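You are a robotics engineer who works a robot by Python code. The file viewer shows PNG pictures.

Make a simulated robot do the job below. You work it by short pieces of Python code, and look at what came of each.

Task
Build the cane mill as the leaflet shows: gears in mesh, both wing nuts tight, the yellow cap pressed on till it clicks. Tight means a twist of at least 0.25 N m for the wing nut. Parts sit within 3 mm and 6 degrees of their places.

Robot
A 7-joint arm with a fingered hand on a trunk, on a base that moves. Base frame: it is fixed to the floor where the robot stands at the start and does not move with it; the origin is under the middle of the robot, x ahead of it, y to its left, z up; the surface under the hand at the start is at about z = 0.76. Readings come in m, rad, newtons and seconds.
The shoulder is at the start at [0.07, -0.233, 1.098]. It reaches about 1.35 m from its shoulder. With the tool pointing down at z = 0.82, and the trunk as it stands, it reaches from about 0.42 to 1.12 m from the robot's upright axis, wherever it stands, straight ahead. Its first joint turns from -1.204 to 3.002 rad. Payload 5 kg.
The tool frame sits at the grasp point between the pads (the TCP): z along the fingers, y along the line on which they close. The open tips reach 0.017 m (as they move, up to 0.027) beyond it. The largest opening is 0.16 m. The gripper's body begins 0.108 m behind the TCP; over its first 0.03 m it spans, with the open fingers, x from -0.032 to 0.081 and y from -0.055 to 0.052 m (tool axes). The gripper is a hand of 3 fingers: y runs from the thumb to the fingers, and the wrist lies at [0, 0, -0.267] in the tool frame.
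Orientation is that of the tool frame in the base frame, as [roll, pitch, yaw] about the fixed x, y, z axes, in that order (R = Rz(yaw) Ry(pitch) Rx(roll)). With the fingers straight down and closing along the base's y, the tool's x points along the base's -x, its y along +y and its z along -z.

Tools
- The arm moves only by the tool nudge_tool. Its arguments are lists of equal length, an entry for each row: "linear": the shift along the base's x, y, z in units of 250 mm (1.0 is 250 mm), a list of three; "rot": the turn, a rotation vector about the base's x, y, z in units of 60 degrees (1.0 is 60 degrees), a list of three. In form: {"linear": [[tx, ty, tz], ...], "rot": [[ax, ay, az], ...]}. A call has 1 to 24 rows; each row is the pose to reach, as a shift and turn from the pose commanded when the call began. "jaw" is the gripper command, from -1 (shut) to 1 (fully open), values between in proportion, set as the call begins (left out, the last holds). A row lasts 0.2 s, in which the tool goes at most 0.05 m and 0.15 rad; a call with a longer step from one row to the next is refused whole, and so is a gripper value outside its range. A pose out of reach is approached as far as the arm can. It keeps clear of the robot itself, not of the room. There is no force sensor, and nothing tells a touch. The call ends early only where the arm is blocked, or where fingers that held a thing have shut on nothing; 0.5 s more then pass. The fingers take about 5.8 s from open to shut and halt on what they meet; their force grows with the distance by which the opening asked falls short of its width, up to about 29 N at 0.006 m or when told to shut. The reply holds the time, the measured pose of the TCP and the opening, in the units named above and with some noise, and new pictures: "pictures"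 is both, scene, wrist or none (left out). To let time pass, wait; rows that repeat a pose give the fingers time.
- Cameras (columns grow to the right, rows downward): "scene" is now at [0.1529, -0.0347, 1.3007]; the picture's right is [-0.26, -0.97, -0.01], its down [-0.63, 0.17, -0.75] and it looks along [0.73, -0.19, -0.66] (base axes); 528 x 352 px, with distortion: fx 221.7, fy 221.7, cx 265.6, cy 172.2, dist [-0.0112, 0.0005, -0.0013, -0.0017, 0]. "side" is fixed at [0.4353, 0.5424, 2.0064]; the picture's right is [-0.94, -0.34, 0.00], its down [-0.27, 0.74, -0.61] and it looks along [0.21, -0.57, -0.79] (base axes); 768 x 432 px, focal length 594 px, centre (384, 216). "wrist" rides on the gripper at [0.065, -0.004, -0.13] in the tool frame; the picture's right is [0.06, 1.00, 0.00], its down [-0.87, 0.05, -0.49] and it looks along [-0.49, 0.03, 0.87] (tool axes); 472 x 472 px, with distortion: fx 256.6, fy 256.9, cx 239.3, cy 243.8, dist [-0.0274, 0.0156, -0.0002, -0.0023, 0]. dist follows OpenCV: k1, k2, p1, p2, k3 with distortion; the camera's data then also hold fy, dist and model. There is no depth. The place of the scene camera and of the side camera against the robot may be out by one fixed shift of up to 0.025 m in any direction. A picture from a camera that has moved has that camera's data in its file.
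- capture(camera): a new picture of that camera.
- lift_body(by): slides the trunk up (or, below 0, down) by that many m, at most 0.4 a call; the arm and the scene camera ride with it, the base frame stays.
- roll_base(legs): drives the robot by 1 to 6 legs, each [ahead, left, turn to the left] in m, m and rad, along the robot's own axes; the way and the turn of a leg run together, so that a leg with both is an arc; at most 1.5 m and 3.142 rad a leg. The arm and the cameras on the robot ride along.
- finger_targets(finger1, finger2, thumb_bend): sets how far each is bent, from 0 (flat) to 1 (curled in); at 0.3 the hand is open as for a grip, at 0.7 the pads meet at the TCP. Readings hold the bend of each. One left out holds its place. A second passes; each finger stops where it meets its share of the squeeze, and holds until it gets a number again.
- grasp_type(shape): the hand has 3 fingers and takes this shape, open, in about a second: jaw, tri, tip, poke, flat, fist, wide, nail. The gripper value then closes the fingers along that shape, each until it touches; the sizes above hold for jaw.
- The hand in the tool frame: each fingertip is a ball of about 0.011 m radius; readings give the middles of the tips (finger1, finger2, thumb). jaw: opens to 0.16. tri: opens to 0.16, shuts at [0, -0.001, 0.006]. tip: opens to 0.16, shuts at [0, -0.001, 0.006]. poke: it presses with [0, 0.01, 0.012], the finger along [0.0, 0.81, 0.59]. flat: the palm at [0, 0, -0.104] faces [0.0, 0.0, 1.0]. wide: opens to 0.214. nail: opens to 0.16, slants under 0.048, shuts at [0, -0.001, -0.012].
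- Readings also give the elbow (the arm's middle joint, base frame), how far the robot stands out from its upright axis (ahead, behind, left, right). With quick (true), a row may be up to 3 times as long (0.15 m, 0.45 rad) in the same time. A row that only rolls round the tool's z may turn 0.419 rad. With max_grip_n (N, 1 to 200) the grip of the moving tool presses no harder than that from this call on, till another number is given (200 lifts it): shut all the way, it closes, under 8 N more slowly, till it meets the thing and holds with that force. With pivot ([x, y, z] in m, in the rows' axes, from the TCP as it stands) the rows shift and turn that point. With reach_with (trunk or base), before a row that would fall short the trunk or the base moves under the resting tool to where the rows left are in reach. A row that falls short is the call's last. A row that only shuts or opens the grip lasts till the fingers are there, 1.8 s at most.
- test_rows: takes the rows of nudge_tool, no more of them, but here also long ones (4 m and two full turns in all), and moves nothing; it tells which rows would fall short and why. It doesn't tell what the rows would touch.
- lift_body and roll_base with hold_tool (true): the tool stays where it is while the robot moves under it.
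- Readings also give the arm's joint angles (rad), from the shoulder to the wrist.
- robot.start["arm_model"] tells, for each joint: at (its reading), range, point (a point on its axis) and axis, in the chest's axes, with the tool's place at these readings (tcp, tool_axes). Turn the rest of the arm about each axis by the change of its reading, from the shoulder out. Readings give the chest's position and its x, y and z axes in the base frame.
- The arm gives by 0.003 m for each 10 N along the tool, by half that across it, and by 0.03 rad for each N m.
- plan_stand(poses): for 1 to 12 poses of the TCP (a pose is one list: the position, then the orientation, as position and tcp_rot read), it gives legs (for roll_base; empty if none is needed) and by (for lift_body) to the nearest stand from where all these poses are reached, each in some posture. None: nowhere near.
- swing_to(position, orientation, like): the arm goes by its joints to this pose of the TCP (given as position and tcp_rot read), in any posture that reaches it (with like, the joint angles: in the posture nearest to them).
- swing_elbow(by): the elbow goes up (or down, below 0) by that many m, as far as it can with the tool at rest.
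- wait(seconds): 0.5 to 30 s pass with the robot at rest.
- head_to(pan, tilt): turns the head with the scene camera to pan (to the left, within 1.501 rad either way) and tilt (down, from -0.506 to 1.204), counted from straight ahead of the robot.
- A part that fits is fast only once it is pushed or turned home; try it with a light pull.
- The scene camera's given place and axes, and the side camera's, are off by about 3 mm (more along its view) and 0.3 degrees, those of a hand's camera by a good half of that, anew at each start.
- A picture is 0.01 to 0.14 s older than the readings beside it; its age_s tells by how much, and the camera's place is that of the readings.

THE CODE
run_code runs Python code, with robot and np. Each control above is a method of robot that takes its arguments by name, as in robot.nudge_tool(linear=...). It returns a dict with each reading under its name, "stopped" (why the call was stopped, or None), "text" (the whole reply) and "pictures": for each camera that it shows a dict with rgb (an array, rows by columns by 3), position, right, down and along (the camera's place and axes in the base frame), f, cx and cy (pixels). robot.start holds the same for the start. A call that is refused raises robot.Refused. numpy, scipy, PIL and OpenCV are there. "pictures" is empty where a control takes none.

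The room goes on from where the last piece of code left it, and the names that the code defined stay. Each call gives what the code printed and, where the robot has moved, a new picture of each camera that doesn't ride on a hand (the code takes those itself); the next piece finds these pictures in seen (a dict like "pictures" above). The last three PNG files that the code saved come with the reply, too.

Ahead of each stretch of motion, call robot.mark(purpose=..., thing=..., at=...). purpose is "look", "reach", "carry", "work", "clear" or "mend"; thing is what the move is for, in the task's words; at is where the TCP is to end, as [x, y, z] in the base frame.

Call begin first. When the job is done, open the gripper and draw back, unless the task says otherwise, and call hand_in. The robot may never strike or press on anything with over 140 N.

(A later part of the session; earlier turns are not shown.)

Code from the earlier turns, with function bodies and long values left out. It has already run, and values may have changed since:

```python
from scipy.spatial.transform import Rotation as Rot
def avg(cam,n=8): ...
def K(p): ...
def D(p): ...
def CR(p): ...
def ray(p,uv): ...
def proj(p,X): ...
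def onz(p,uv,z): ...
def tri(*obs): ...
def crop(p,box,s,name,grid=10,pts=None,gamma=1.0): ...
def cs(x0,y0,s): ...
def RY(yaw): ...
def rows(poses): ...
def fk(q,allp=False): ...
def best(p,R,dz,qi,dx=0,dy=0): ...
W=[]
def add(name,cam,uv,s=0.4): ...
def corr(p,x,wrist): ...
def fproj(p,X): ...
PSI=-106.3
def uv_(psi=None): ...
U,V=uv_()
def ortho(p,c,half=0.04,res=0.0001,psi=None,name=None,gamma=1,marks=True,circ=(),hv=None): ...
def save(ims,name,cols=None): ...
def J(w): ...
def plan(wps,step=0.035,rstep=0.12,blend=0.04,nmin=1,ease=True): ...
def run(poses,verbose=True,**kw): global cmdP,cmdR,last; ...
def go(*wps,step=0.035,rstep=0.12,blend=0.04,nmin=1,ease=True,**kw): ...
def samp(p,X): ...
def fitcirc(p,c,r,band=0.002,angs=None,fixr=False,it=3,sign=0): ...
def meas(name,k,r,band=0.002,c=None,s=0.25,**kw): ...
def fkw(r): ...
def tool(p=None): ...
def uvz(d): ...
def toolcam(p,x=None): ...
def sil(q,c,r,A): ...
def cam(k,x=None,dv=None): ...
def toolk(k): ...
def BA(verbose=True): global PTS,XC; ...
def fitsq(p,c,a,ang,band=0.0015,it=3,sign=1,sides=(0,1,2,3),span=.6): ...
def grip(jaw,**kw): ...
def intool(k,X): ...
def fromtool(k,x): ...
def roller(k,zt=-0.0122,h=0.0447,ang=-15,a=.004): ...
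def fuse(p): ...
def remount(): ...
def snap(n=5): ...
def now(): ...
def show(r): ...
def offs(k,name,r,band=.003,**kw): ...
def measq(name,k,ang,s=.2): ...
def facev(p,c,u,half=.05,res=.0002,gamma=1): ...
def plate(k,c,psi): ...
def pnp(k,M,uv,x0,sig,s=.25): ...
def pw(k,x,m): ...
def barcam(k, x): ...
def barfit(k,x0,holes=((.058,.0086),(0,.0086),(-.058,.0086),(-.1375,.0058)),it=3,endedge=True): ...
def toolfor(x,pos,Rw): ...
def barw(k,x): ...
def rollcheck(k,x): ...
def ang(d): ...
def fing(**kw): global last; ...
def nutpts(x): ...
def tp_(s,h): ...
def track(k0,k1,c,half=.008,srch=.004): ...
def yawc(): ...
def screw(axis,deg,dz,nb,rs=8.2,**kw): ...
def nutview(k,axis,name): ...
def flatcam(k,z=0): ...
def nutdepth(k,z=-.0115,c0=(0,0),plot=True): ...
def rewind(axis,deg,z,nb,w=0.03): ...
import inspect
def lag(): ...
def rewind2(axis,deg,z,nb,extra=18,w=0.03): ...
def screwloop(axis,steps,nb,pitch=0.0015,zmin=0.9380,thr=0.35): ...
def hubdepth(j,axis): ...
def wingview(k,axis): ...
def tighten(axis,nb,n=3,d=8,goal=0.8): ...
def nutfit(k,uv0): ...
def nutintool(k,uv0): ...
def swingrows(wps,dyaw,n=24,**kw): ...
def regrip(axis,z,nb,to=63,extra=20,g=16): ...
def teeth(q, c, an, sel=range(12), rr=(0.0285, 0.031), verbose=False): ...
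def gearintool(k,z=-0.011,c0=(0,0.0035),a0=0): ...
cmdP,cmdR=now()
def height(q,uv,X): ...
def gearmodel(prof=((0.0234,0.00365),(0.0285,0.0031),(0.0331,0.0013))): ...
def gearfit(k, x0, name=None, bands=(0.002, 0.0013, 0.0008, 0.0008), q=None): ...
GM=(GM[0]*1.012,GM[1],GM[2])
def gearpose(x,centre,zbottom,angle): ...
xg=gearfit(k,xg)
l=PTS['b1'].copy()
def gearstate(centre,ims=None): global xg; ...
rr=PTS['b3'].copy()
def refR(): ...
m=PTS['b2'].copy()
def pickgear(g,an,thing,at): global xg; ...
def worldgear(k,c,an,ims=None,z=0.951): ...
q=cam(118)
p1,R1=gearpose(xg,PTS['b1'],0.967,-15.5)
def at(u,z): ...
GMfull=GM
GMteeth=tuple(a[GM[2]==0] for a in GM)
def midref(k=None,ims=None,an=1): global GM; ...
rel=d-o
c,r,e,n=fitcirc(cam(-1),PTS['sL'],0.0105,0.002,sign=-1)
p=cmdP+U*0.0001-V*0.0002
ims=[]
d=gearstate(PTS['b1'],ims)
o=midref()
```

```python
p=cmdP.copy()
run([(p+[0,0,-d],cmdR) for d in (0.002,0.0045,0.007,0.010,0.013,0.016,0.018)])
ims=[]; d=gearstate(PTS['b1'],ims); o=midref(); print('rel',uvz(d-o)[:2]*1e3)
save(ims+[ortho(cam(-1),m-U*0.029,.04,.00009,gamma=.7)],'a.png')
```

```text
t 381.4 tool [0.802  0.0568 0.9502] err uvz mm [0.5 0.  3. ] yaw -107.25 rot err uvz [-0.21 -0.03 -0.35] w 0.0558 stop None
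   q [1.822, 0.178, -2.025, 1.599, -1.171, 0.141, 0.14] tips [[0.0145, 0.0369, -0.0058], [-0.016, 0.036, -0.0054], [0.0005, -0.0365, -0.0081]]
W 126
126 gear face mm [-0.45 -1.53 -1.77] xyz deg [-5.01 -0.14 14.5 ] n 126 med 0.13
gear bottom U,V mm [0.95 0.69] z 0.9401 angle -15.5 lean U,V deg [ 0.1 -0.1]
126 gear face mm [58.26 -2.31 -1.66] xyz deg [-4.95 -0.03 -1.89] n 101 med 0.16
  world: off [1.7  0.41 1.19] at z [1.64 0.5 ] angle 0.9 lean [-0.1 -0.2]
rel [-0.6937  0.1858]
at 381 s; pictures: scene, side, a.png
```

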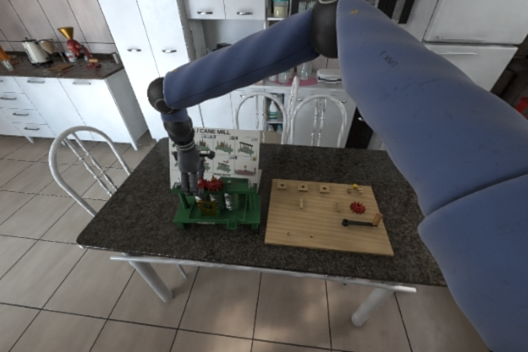

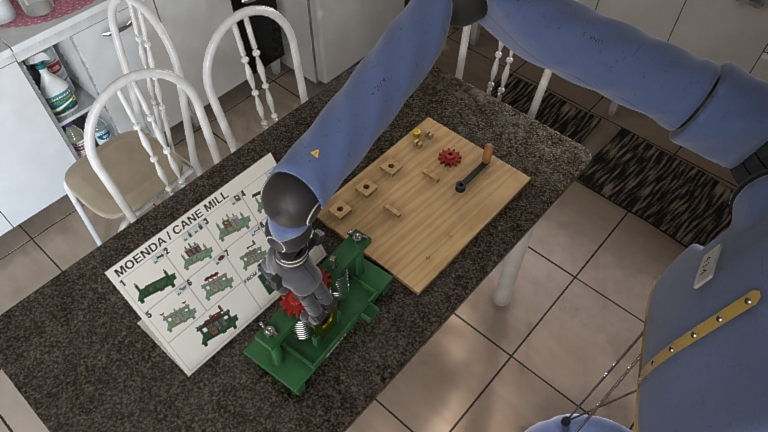

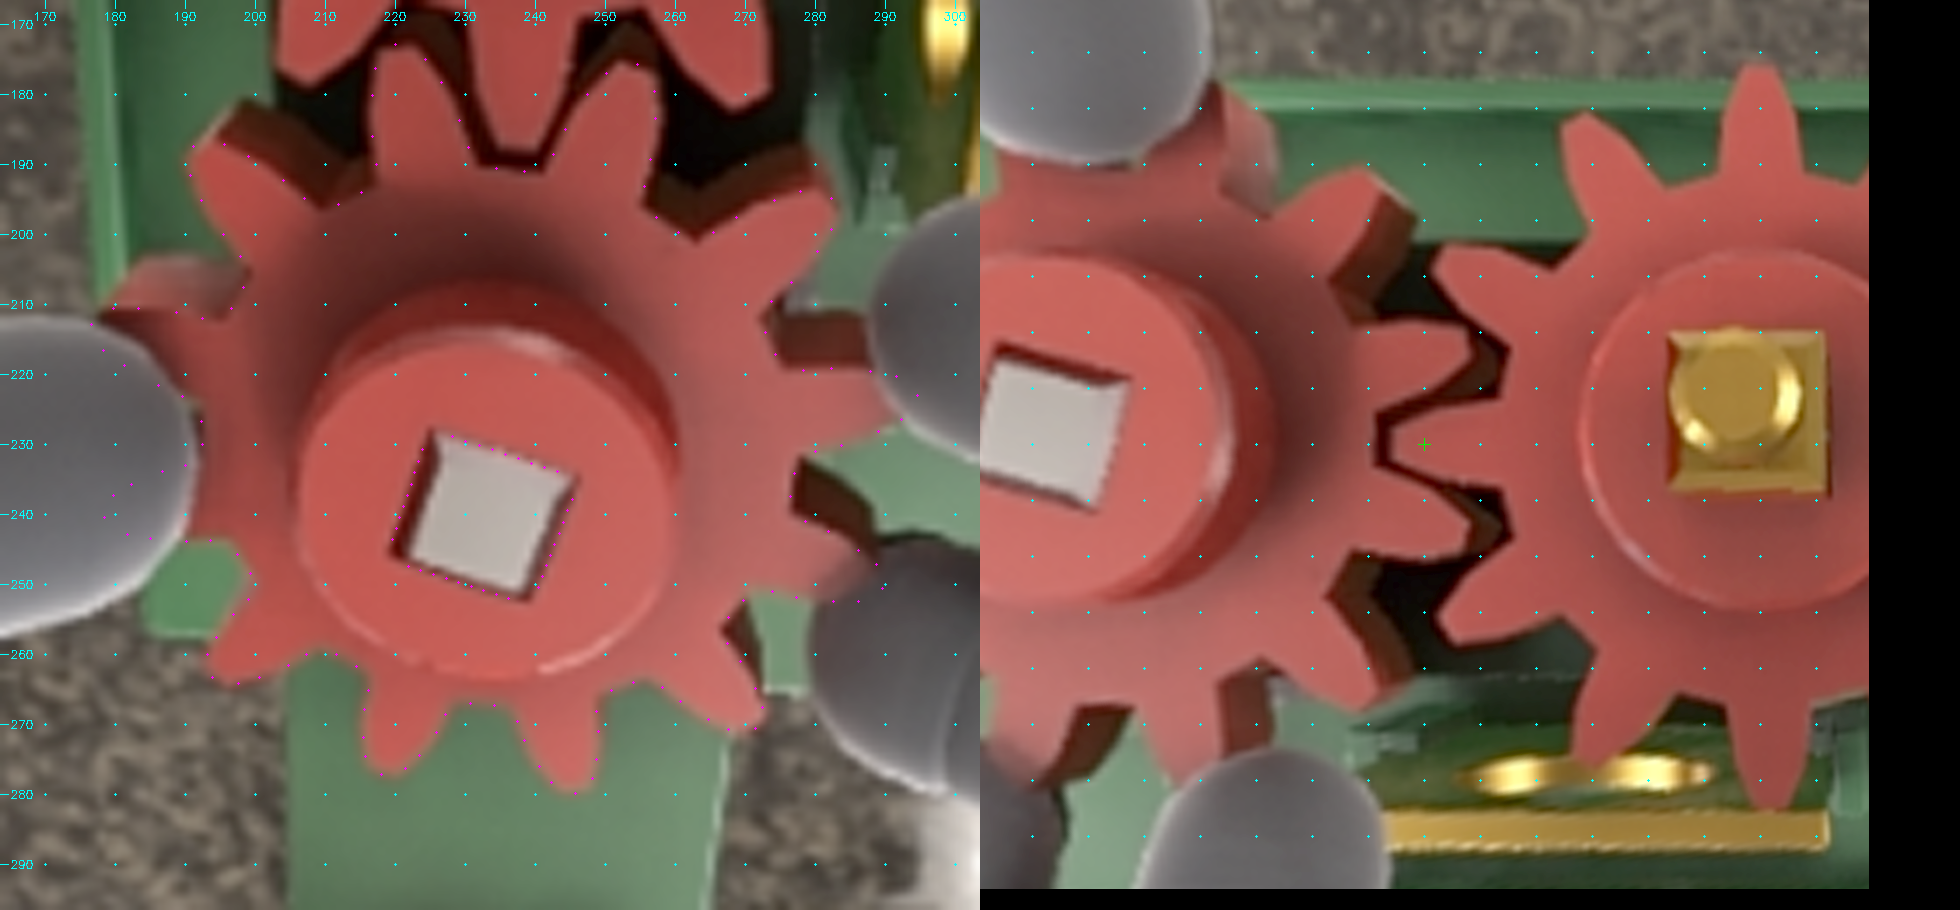

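```python
robot.mark(purpose='clear',thing='left gear',at=[0.802,0.057,0.995])
p=cmdP.copy(); run([(p+[0,0,d],cmdR) for d in (.003,.007,.012,.020,.033,.046,.052)],jaw=J(0.067))
snap(6); kA=len(W)-1; q=cam(kA)
a=ortho(q,m-U*0.01,.095,.0001,gamma=.7,hv=.045); midref()
g=np.array([0.6565,-0.5783,0.792]); Rg=RY(PSI-21-14.7)
robot.mark(purpose='reach',thing='right gear',at=[g[0],g[1],0.779])
ps=plan([(PTS['b2']*[1,1,0]+U*0.19+[0,0,1.01],RY(PSI-3)),((g[0]+.005,g[1]+.02,0.90),Rg),((g[0],g[1],0.815),None)],step=0.045,blend=0.07); print(len(ps))
run(ps)
snap(6); k=len(W)-1; q=cam(k)
print(fitsq(q,g,0.0058,-21,0.002,sign=1))
save([a],'a.png'); save([crop(W[k],(100,20,400,320),4,None,gamma=.8,grid=20,pts=fproj(q,[g]))],'b.png')
```

```text
t 383.2 tool [0.8033 0.058  0.9988] err uvz mm [-1.   0.8 -0.5] yaw -107.23 rot err uvz [-0.21 -0.04 -0.32] w 0.0668 stop None
   q [1.881, 0.185, -2.002, 1.613, -1.203, 0.194, 0.143] tips [[0.0148, 0.0442, 0.0037], [-0.015, 0.0434, 0.0028], [0.0005, -0.0448, 0.0003]]
W 127
127 gear face mm [58.55  2.5  47.38] xyz deg [-5.09  0.19 -1.87] n 123 med 0.12
  world: off [0.53 0.86 0.46] at z [0.51 0.88] angle 0.9 lean [-0.3 -0.1]
18
t 387.2 tool [ 0.6542 -0.5763  0.8141] err uvz mm [-1.3 -2.8 -0.9] yaw -141.88 rot err uvz [ 0.05 -0.16  0.12] w 0.0668 stop None
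   q [1.733, 1.189, -2.162, 1.763, -1.127, -0.031, -0.115] tips [[0.0148, 0.0442, 0.0037], [-0.015, 0.0434, 0.0028], [0.0005, -0.0448, 0.0003]]
W 128
(array([ 0.6564, -0.5782,  0.792 ]), np.float64(0.0058479108542755075), np.float64(-20.49959947910304), np.float64(0.07011797000658522))
at 387 s; pictures: scene, side, a.png, b.png
```

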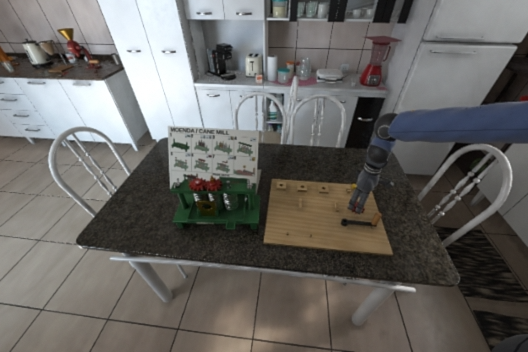

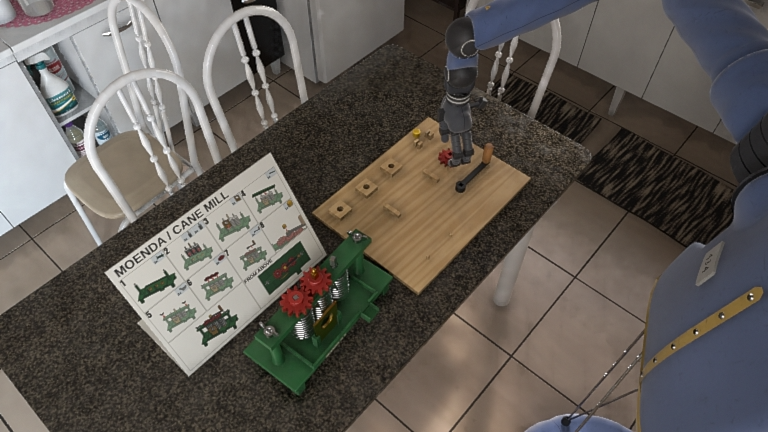

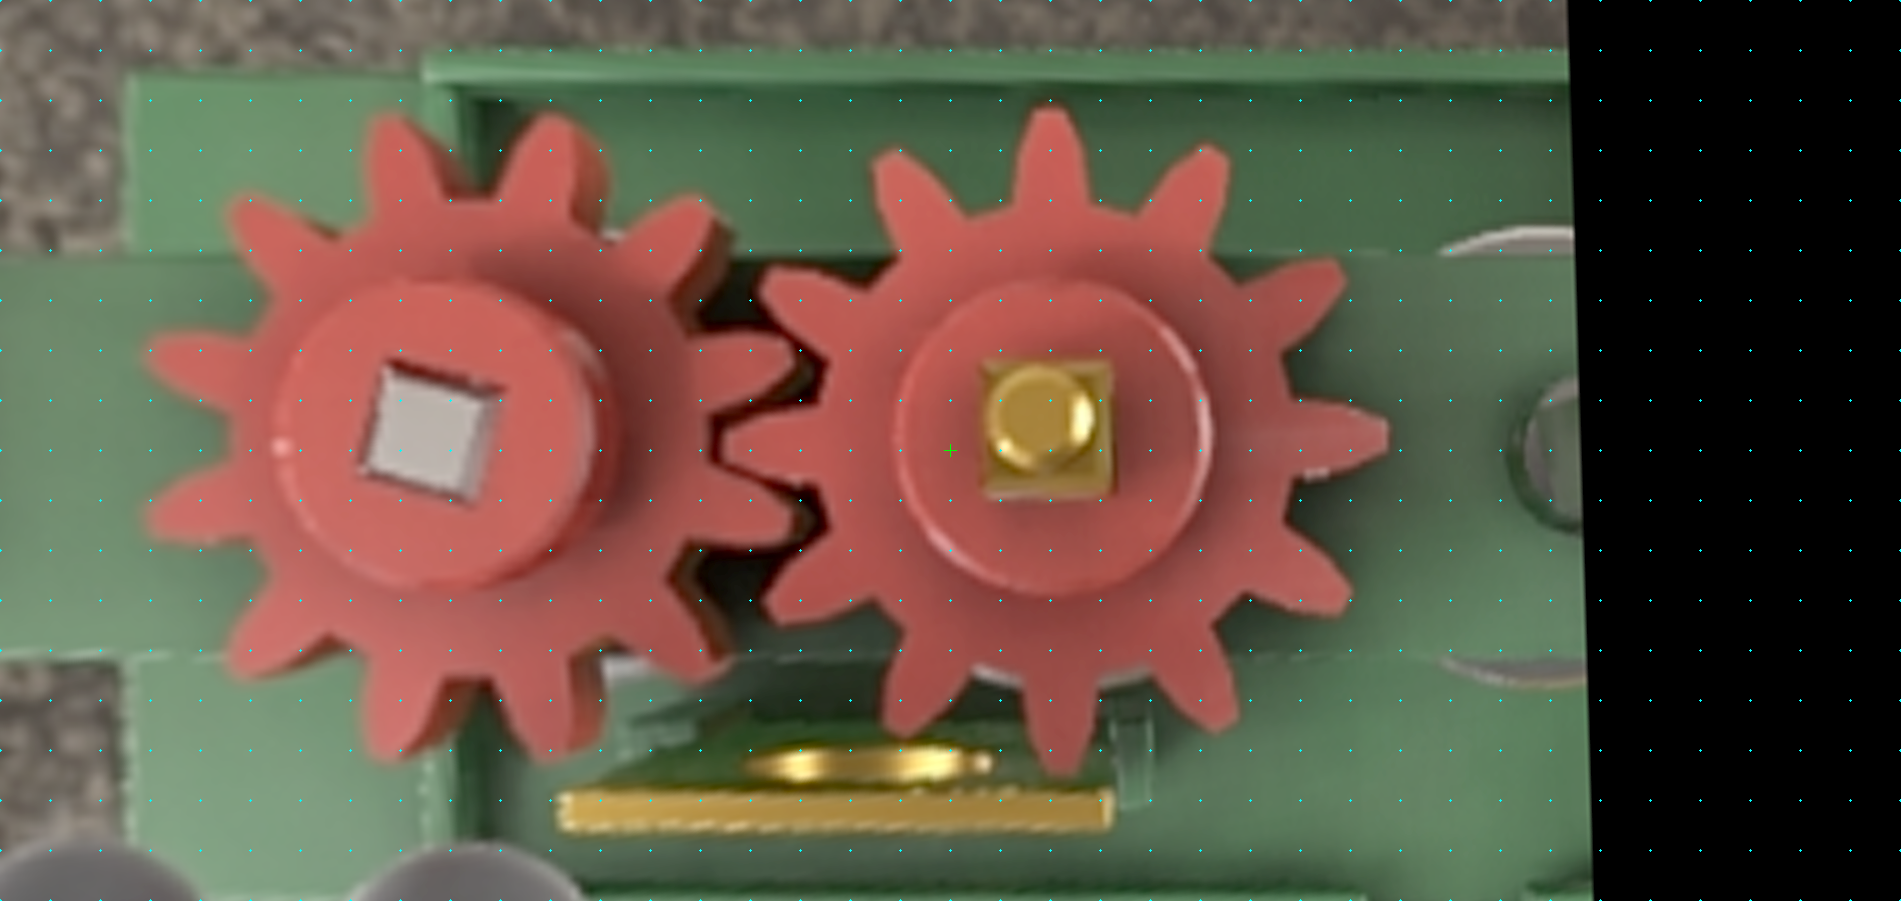

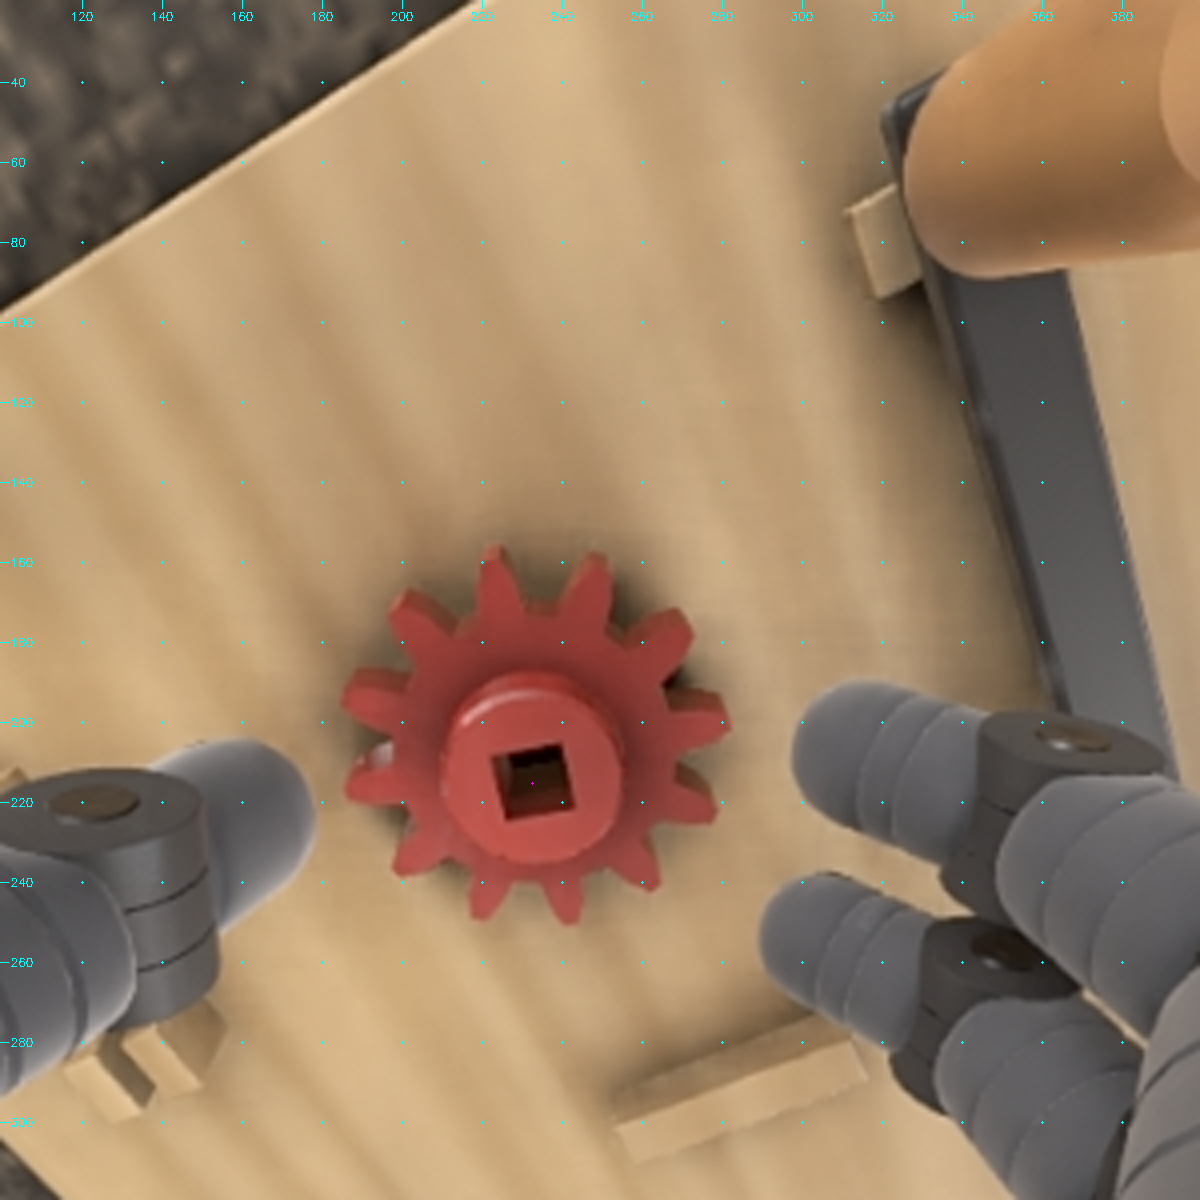

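```python
src=inspect.getsource(pickgear).replace("an+14.7","an-15").replace("np.radians(14.7)","np.radians(-15)").replace("np.radians(14)","np.radians(-15)").replace("def pickgear","def pickgear2")
exec(src)
pickgear2(np.array([0.6565,-0.5782,0.792]),-20.6,'right gear',[0.769,-0.053,0.948])
```

```text
t 388.7 tool [ 0.6539 -0.579   0.7855] err uvz mm [ 1.5 -2.3 -0.5] yaw -141.81 rot err uvz [ 0.04 -0.18  0.09] w 0.0612 stop None
   q [1.632, 1.19, -2.089, 1.733, -1.112, -0.059, -0.141] tips [[0.0153, 0.0415, -0.0022], [-0.0151, 0.041, -0.0022], [0.0001, -0.0425, -0.0036]]
W 129
129 gear face mm [ 0.33 -1.    4.22] xyz deg [ -8.65  -2.45 -14.84] n 72 med 0.37
t 390.0 tool [ 0.6559 -0.5788  0.7801] err uvz mm [ 0.4 -0.6  4.3] yaw -141.73 rot err uvz [ 0.1  -0.07  0.17] w 0.0579 stop None
   q [1.618, 1.182, -2.087, 1.721, -1.101, -0.058, -0.147] tips [[0.0157, 0.0374, -0.0041], [-0.0146, 0.0377, -0.0048], [-0.0002, -0.0378, -0.0064]]
t 390.7 tool [ 0.6563 -0.5789  0.7794] err uvz mm [ 0.4 -0.2  3.6] yaw -141.78 rot err uvz [ 0.23 -0.12  0.12] w 0.0572 stop None
   q [1.618, 1.182, -2.087, 1.721, -1.1, -0.059, -0.145] tips [[0.0155, 0.0376, -0.005], [-0.0156, 0.0387, -0.0049], [0.0006, -0.0378, -0.0072]]
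W 130
130 gear face mm [-1.14 -0.5  -2.72] xyz deg [ -0.32   0.14 -14.51] n 144 med 0.15
t 392.8 tool [ 0.6567 -0.5782  0.8162] err uvz mm [-0.4  0.   0.4] yaw -141.83 rot err uvz [ 0.07 -0.03  0.07] w 0.0553 stop None
   q [1.662, 1.206, -2.056, 1.754, -1.171, -0.049, -0.134] tips [[0.0155, 0.0326, -0.0075], [-0.0143, 0.0362, -0.0046], [0.0005, -0.0368, -0.0071]]
W 131
131 gear face mm [-1.7  -2.48  0.31] xyz deg [ -5.18  -1.01 -13.87] n 140 med 0.12
at 393 s; pictures: scene, side, a.png
```

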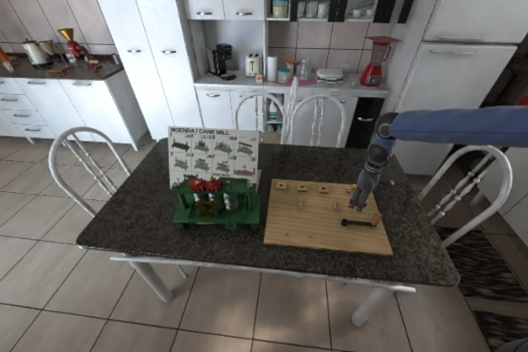

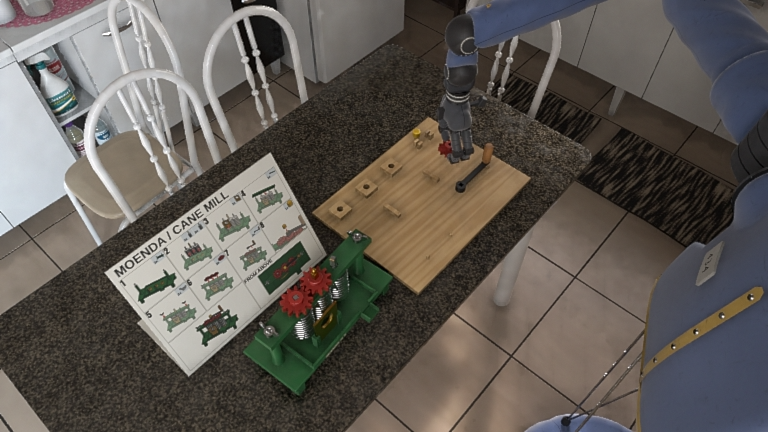

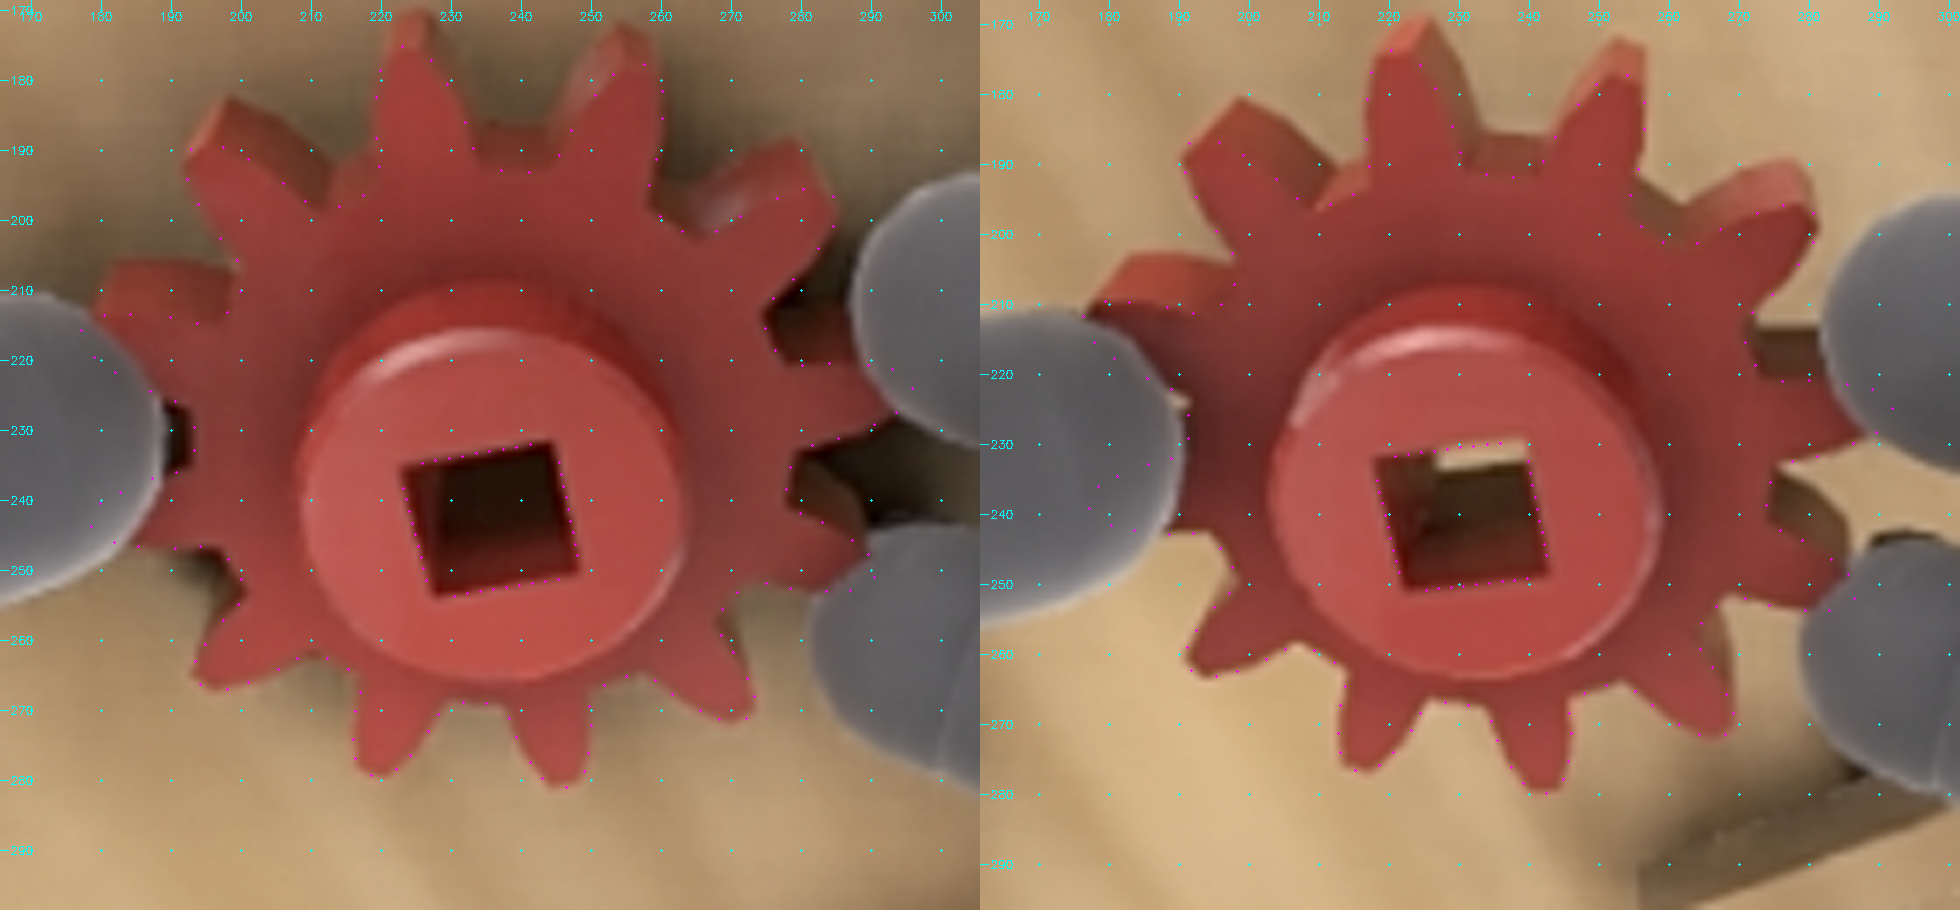

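```python
p1,R1=gearpose(xg,PTS['b3']+V*0.0008,0.968,15.3)
go(((0.675,-0.48,0.90),None),(at(.16,1.0),R1),(at(0,0.995),None),(p1,None),step=0.036,blend=0.04)
ims=[]; d=gearstate(PTS['b3'],ims); o=midref(ims=ims); print('rel',uvz(d-o)[:2]*1e3); save(ims,'a.png')
def nutref(k=-1):
    c,r,e,n=fitcirc(cam(k),PTS['sR']+U*0.0008+[0,0,.0007],0.0105,0.002,sign=-1); print('right nut',(uvz(c-PTS['sR'])*1e3).round(2),'r %.2f e %.2f'%(r*1e3,e),n); return c-PTS['sR']
print('rel nut',uvz(d-nutref())[:2]*1e3); nutref(111); print(uvz(PTS['sR']-PTS['b2'])*1e3,uvz(PTS['sL']-PTS['b2'])*1e3,uvz(PTS['b3']-PTS['b2'])*1e3)
```

```text
t 397.1 tool [ 0.7682 -0.0566  0.9803] err uvz mm [2.  0.1 0.2] yaw -105.11 rot err uvz [ 0.    0.07 -0.24] w 0.0549 stop None
   q [1.862, 0.387, -1.997, 1.798, -1.234, 0.099, 0.077] tips [[0.0153, 0.0338, -0.0074], [-0.0154, 0.0368, -0.0064], [0.0006, -0.0373, -0.0077]]
W 132
132 gear face mm [-1.33 -1.67 -1.  ] xyz deg [ -4.6   -1.7  -13.78] n 136 med 0.19
gear bottom U,V mm [2.22 0.13] z 0.9695 angle 15.0 lean U,V deg [ 0.8 -0.6]
132 gear face mm [-61.41  -0.8   28.19] xyz deg [-5.14 -0.91  0.28] n 92 med 0.11
  world: off [0.72 0.61 0.34] at z [0.46 0.63] angle 0.9 lean [-0. -0.]
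rel [ 1.7555 -0.4908]
right nut [0.55 0.19 0.7 ] r 10.58 e 0.06 66
rel nut [ 1.6665 -0.0549]
right nut [ 1.1 -0.5  0.7] r 10.52 e 0.06 65
[137.5177   0.1497 117.8385] [-137.5273   -0.1524  117.8477] [57.9566  0.0627 -0.0047]
at 397 s; pictures: scene, side, a.png
```

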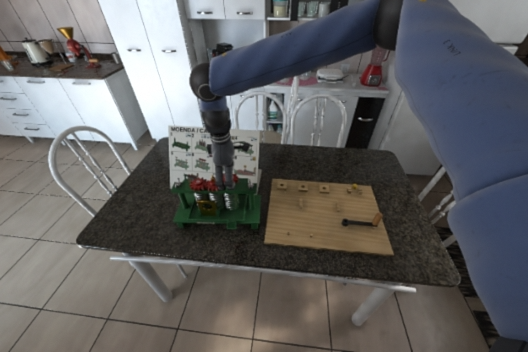

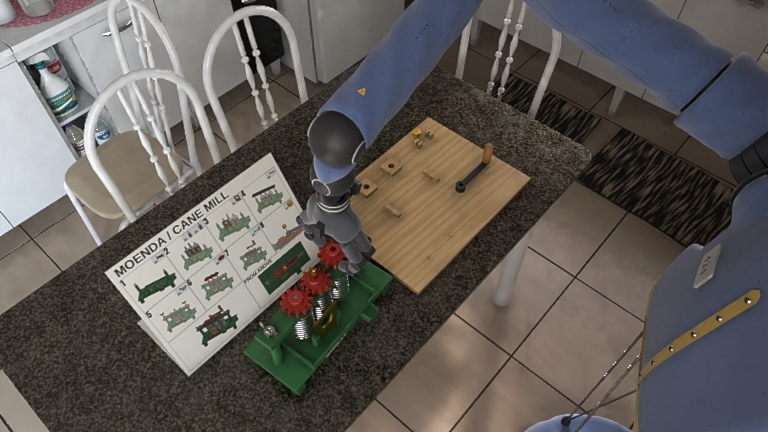

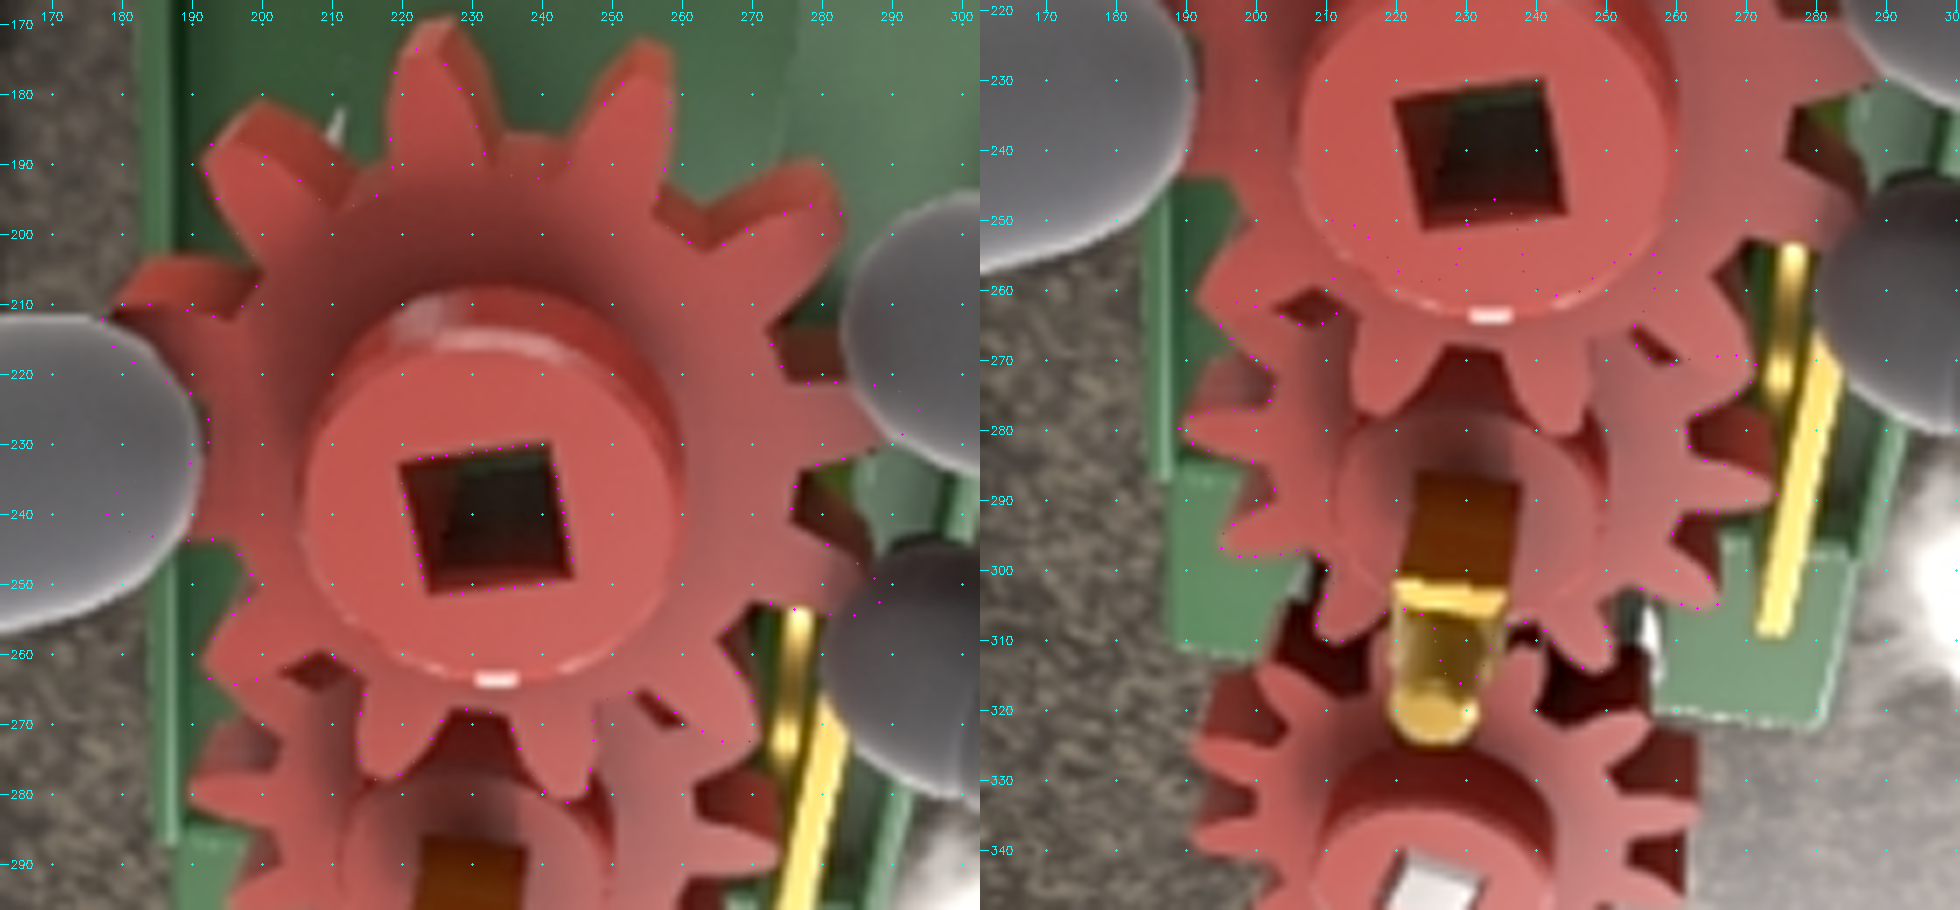

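```python
p=cmdP-U*0.0012+V*0.0006; p[2]-=0.0035
go((p,None),step=0.002,nmin=3)
d=gearstate(PTS['b3']); o=midref(); print('rel',uvz(d-o)[:2]*1e3); print('rel nut',uvz(d-nutref())[:2]*1e3)
```

```text
t 398.0 tool [ 0.7692 -0.0534  0.9772] err uvz mm [-0.1 -0.4  0.6] yaw -105.08 rot err uvz [ 0.02  0.08 -0.22] w 0.0549 stop None
   q [1.857, 0.382, -1.997, 1.791, -1.232, 0.096, 0.077] tips [[0.0153, 0.0338, -0.0074], [-0.0154, 0.0368, -0.0064], [0.0006, -0.0373, -0.0077]]
W 133
133 gear face mm [-1.33 -1.66 -0.97] xyz deg [ -4.66  -1.6  -13.82] n 133 med 0.16
gear bottom U,V mm [-1.09  0.2 ] z 0.9663 angle 15.1 lean U,V deg [ 0.7 -0.5]
133 gear face mm [-57.58  -0.67  24.65] xyz deg [-5.45 -0.92  0.04] n 83 med 0.15
  world: off [1.17 0.3  0.78] at z [0.57 0.35] angle 1.2 lean [-0.   0.3]
rel [-1.6579 -0.1506]
right nut [ 0.75 -0.09  0.7 ] r 10.56 e 0.06 63
rel nut [-1.8456  0.284 ]
at 398 s; pictures: scene, side
```

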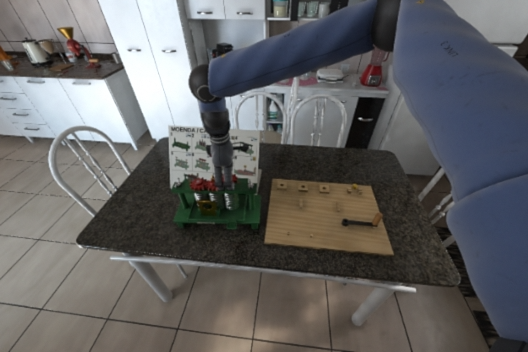

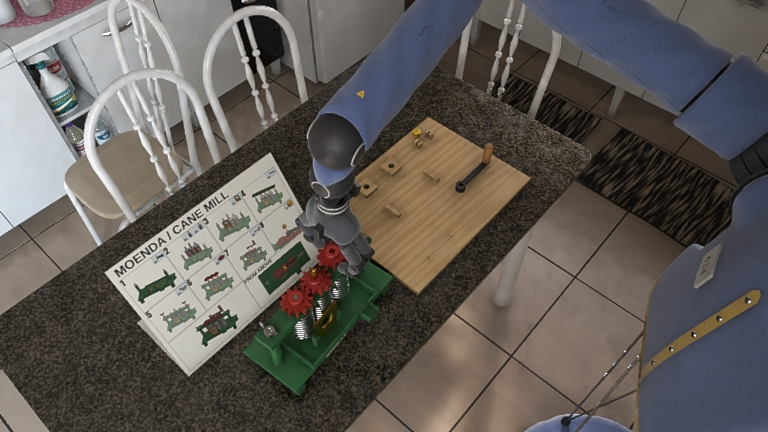

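```python
p=cmdP+U*0.0014+V*0.0002
run([(p+[0,0,-d],cmdR) for d in (0.0005,0.0015,0.003,0.0045,0.006,0.008,0.010,0.0115)])
ims=[]; d=gearstate(PTS['b3'],ims); o=midref(); print('rel',uvz(d-o)[:2]*1e3); print('rel nut',uvz(d-nutref())[:2]*1e3); save(ims+[crop(W[-1],(212,220,252,260),20,None,gamma=.45)],'a.png')
```

```text
t 400.1 tool [ 0.7688 -0.0561  0.9662] err uvz mm [ 1.2 -0.2  1.1] yaw -105.13 rot err uvz [ 0.02  0.07 -0.26] w 0.0549 stop None
   q [1.843, 0.386, -2.002, 1.791, -1.225, 0.082, 0.073] tips [[0.0153, 0.0338, -0.0074], [-0.0154, 0.0368, -0.0064], [0.0006, -0.0373, -0.0077]]
W 134
134 gear face mm [-1.46 -1.67 -0.83] xyz deg [ -4.51  -1.87 -13.69] n 140 med 0.14
gear bottom U,V mm [1.52 0.64] z 0.9552 angle 14.9 lean U,V deg [ 0.9 -0.7]
134 gear face mm [-59.6   -1.62  13.41] xyz deg [-4.95 -0.93  0.39] n 94 med 0.11
  world: off [1.77 0.62 1.06] at z [0.87 0.68] angle 0.8 lean [-0.  -0.2]
rel [ 0.6521 -0.0425]
right nut [1.28 0.16 0.7 ] r 10.56 e 0.00 67
rel nut [0.2417 0.4801]
at 400 s; pictures: scene, side, a.png
```

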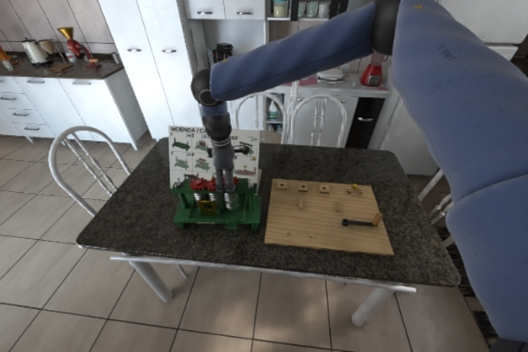

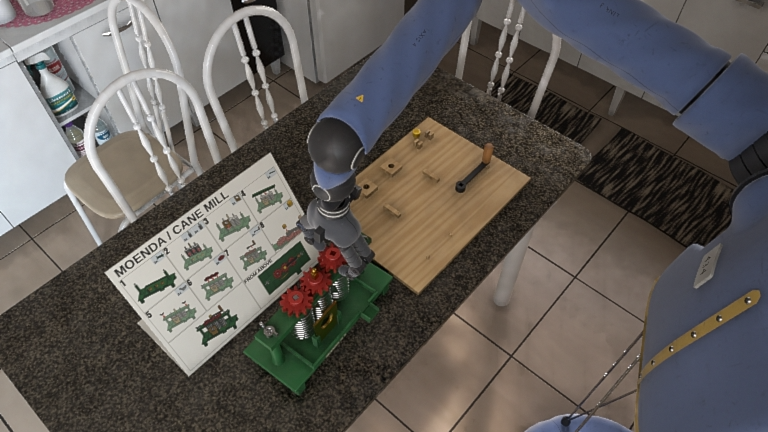

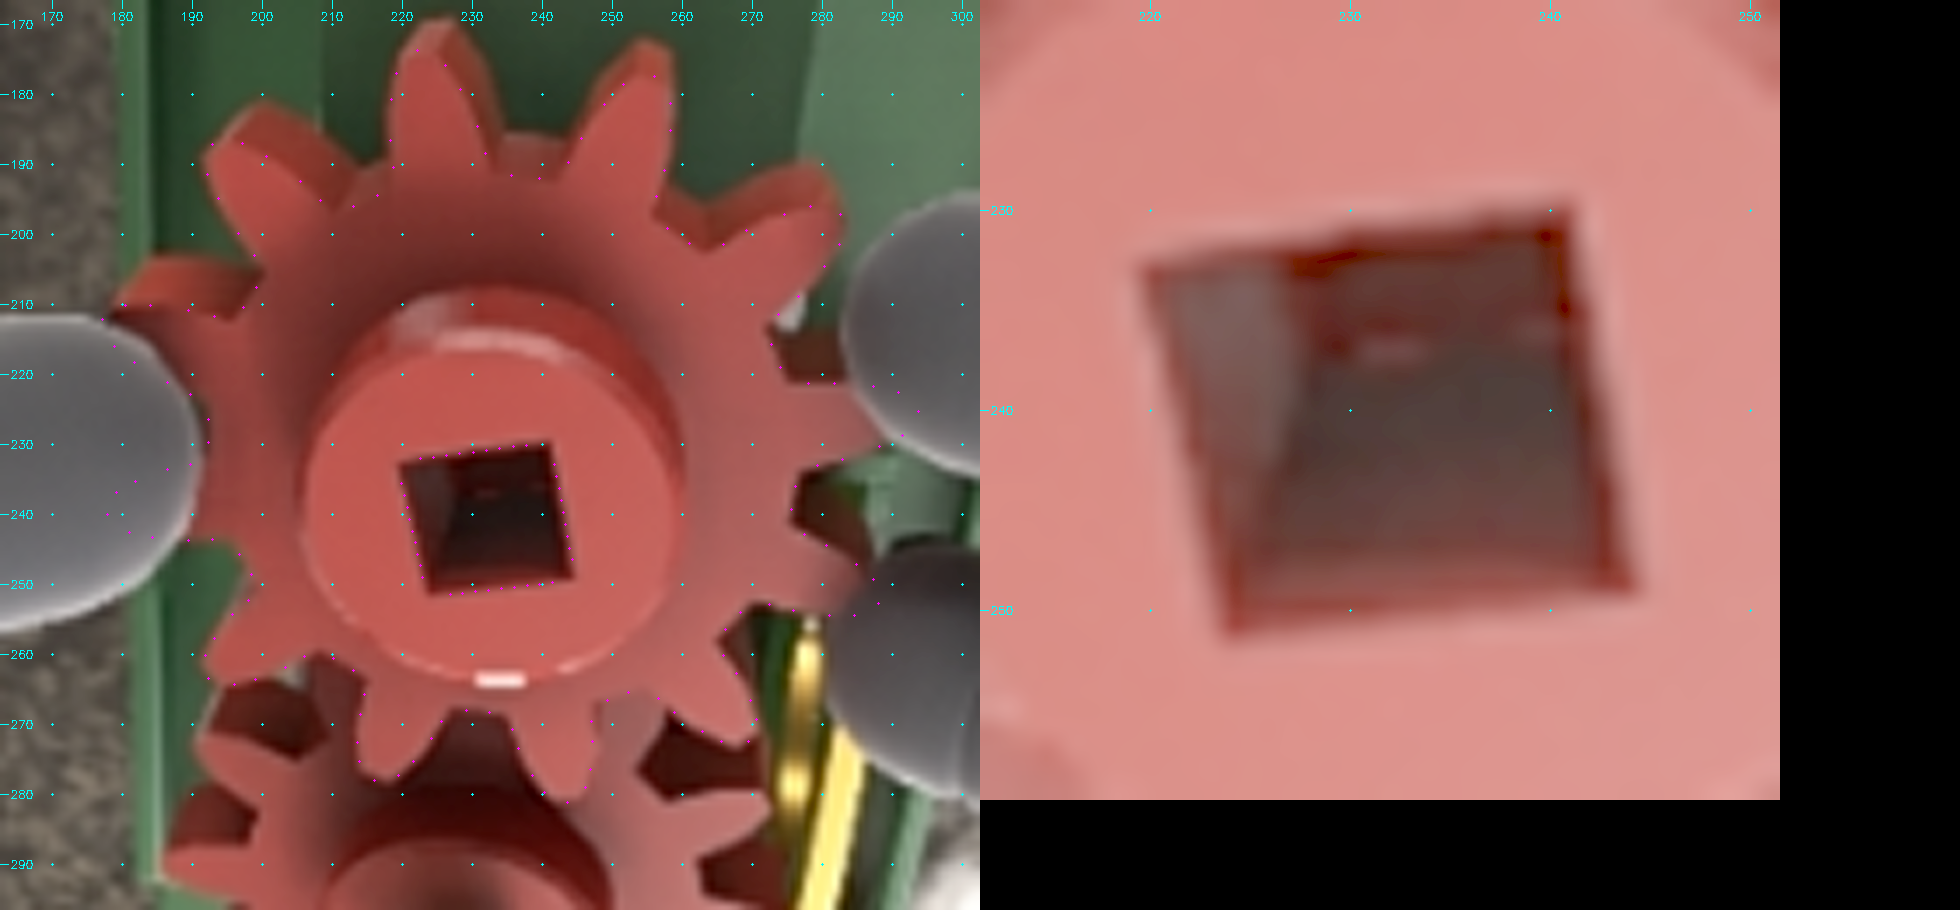

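```python
p=cmdP.copy(); R1=Rot.from_rotvec([0,0,np.radians(-0.7)])*cmdR
run([(p+[0,0,-d],R1) for d in (0.002,0.0045,0.007,0.010,0.013,0.0155,0.0175)])
ims=[]; d=gearstate(PTS['b3'],ims); o=midref(); print('rel',uvz(d-o)[:2]*1e3)
save(ims+[ortho(cam(-1),m+U*0.029,.04,.00009,gamma=.7)],'a.png')
```

```text
t 401.9 tool [ 0.7692 -0.0548  0.9501] err uvz mm [-0.1 -0.1  2.5] yaw -105.65 rot err uvz [ 0.01  0.12 -0.09] w 0.0547 stop None
   q [1.822, 0.382, -2.007, 1.782, -1.215, 0.063, 0.077] tips [[0.0153, 0.0338, -0.0074], [-0.0154, 0.0368, -0.0064], [0.0006, -0.0373, -0.0077]]
W 135
135 gear face mm [-1.27 -1.86 -1.78] xyz deg [ -4.65  -1.19 -13.62] n 134 med 0.14
gear bottom U,V mm [0.43 0.79] z 0.9400 angle 14.3 lean U,V deg [ 0.3 -0.5]
135 gear face mm [-59.16  -2.71  -2.65] xyz deg [-5.27 -1.04 -0.32] n 114 med 0.11
  world: off [0.56 0.86 1.06] at z [-0.45  0.94] angle 1.0 lean [0.2 0.1]
rel [ 0.8805 -0.1466]
at 402 s; pictures: scene, side, a.png
```

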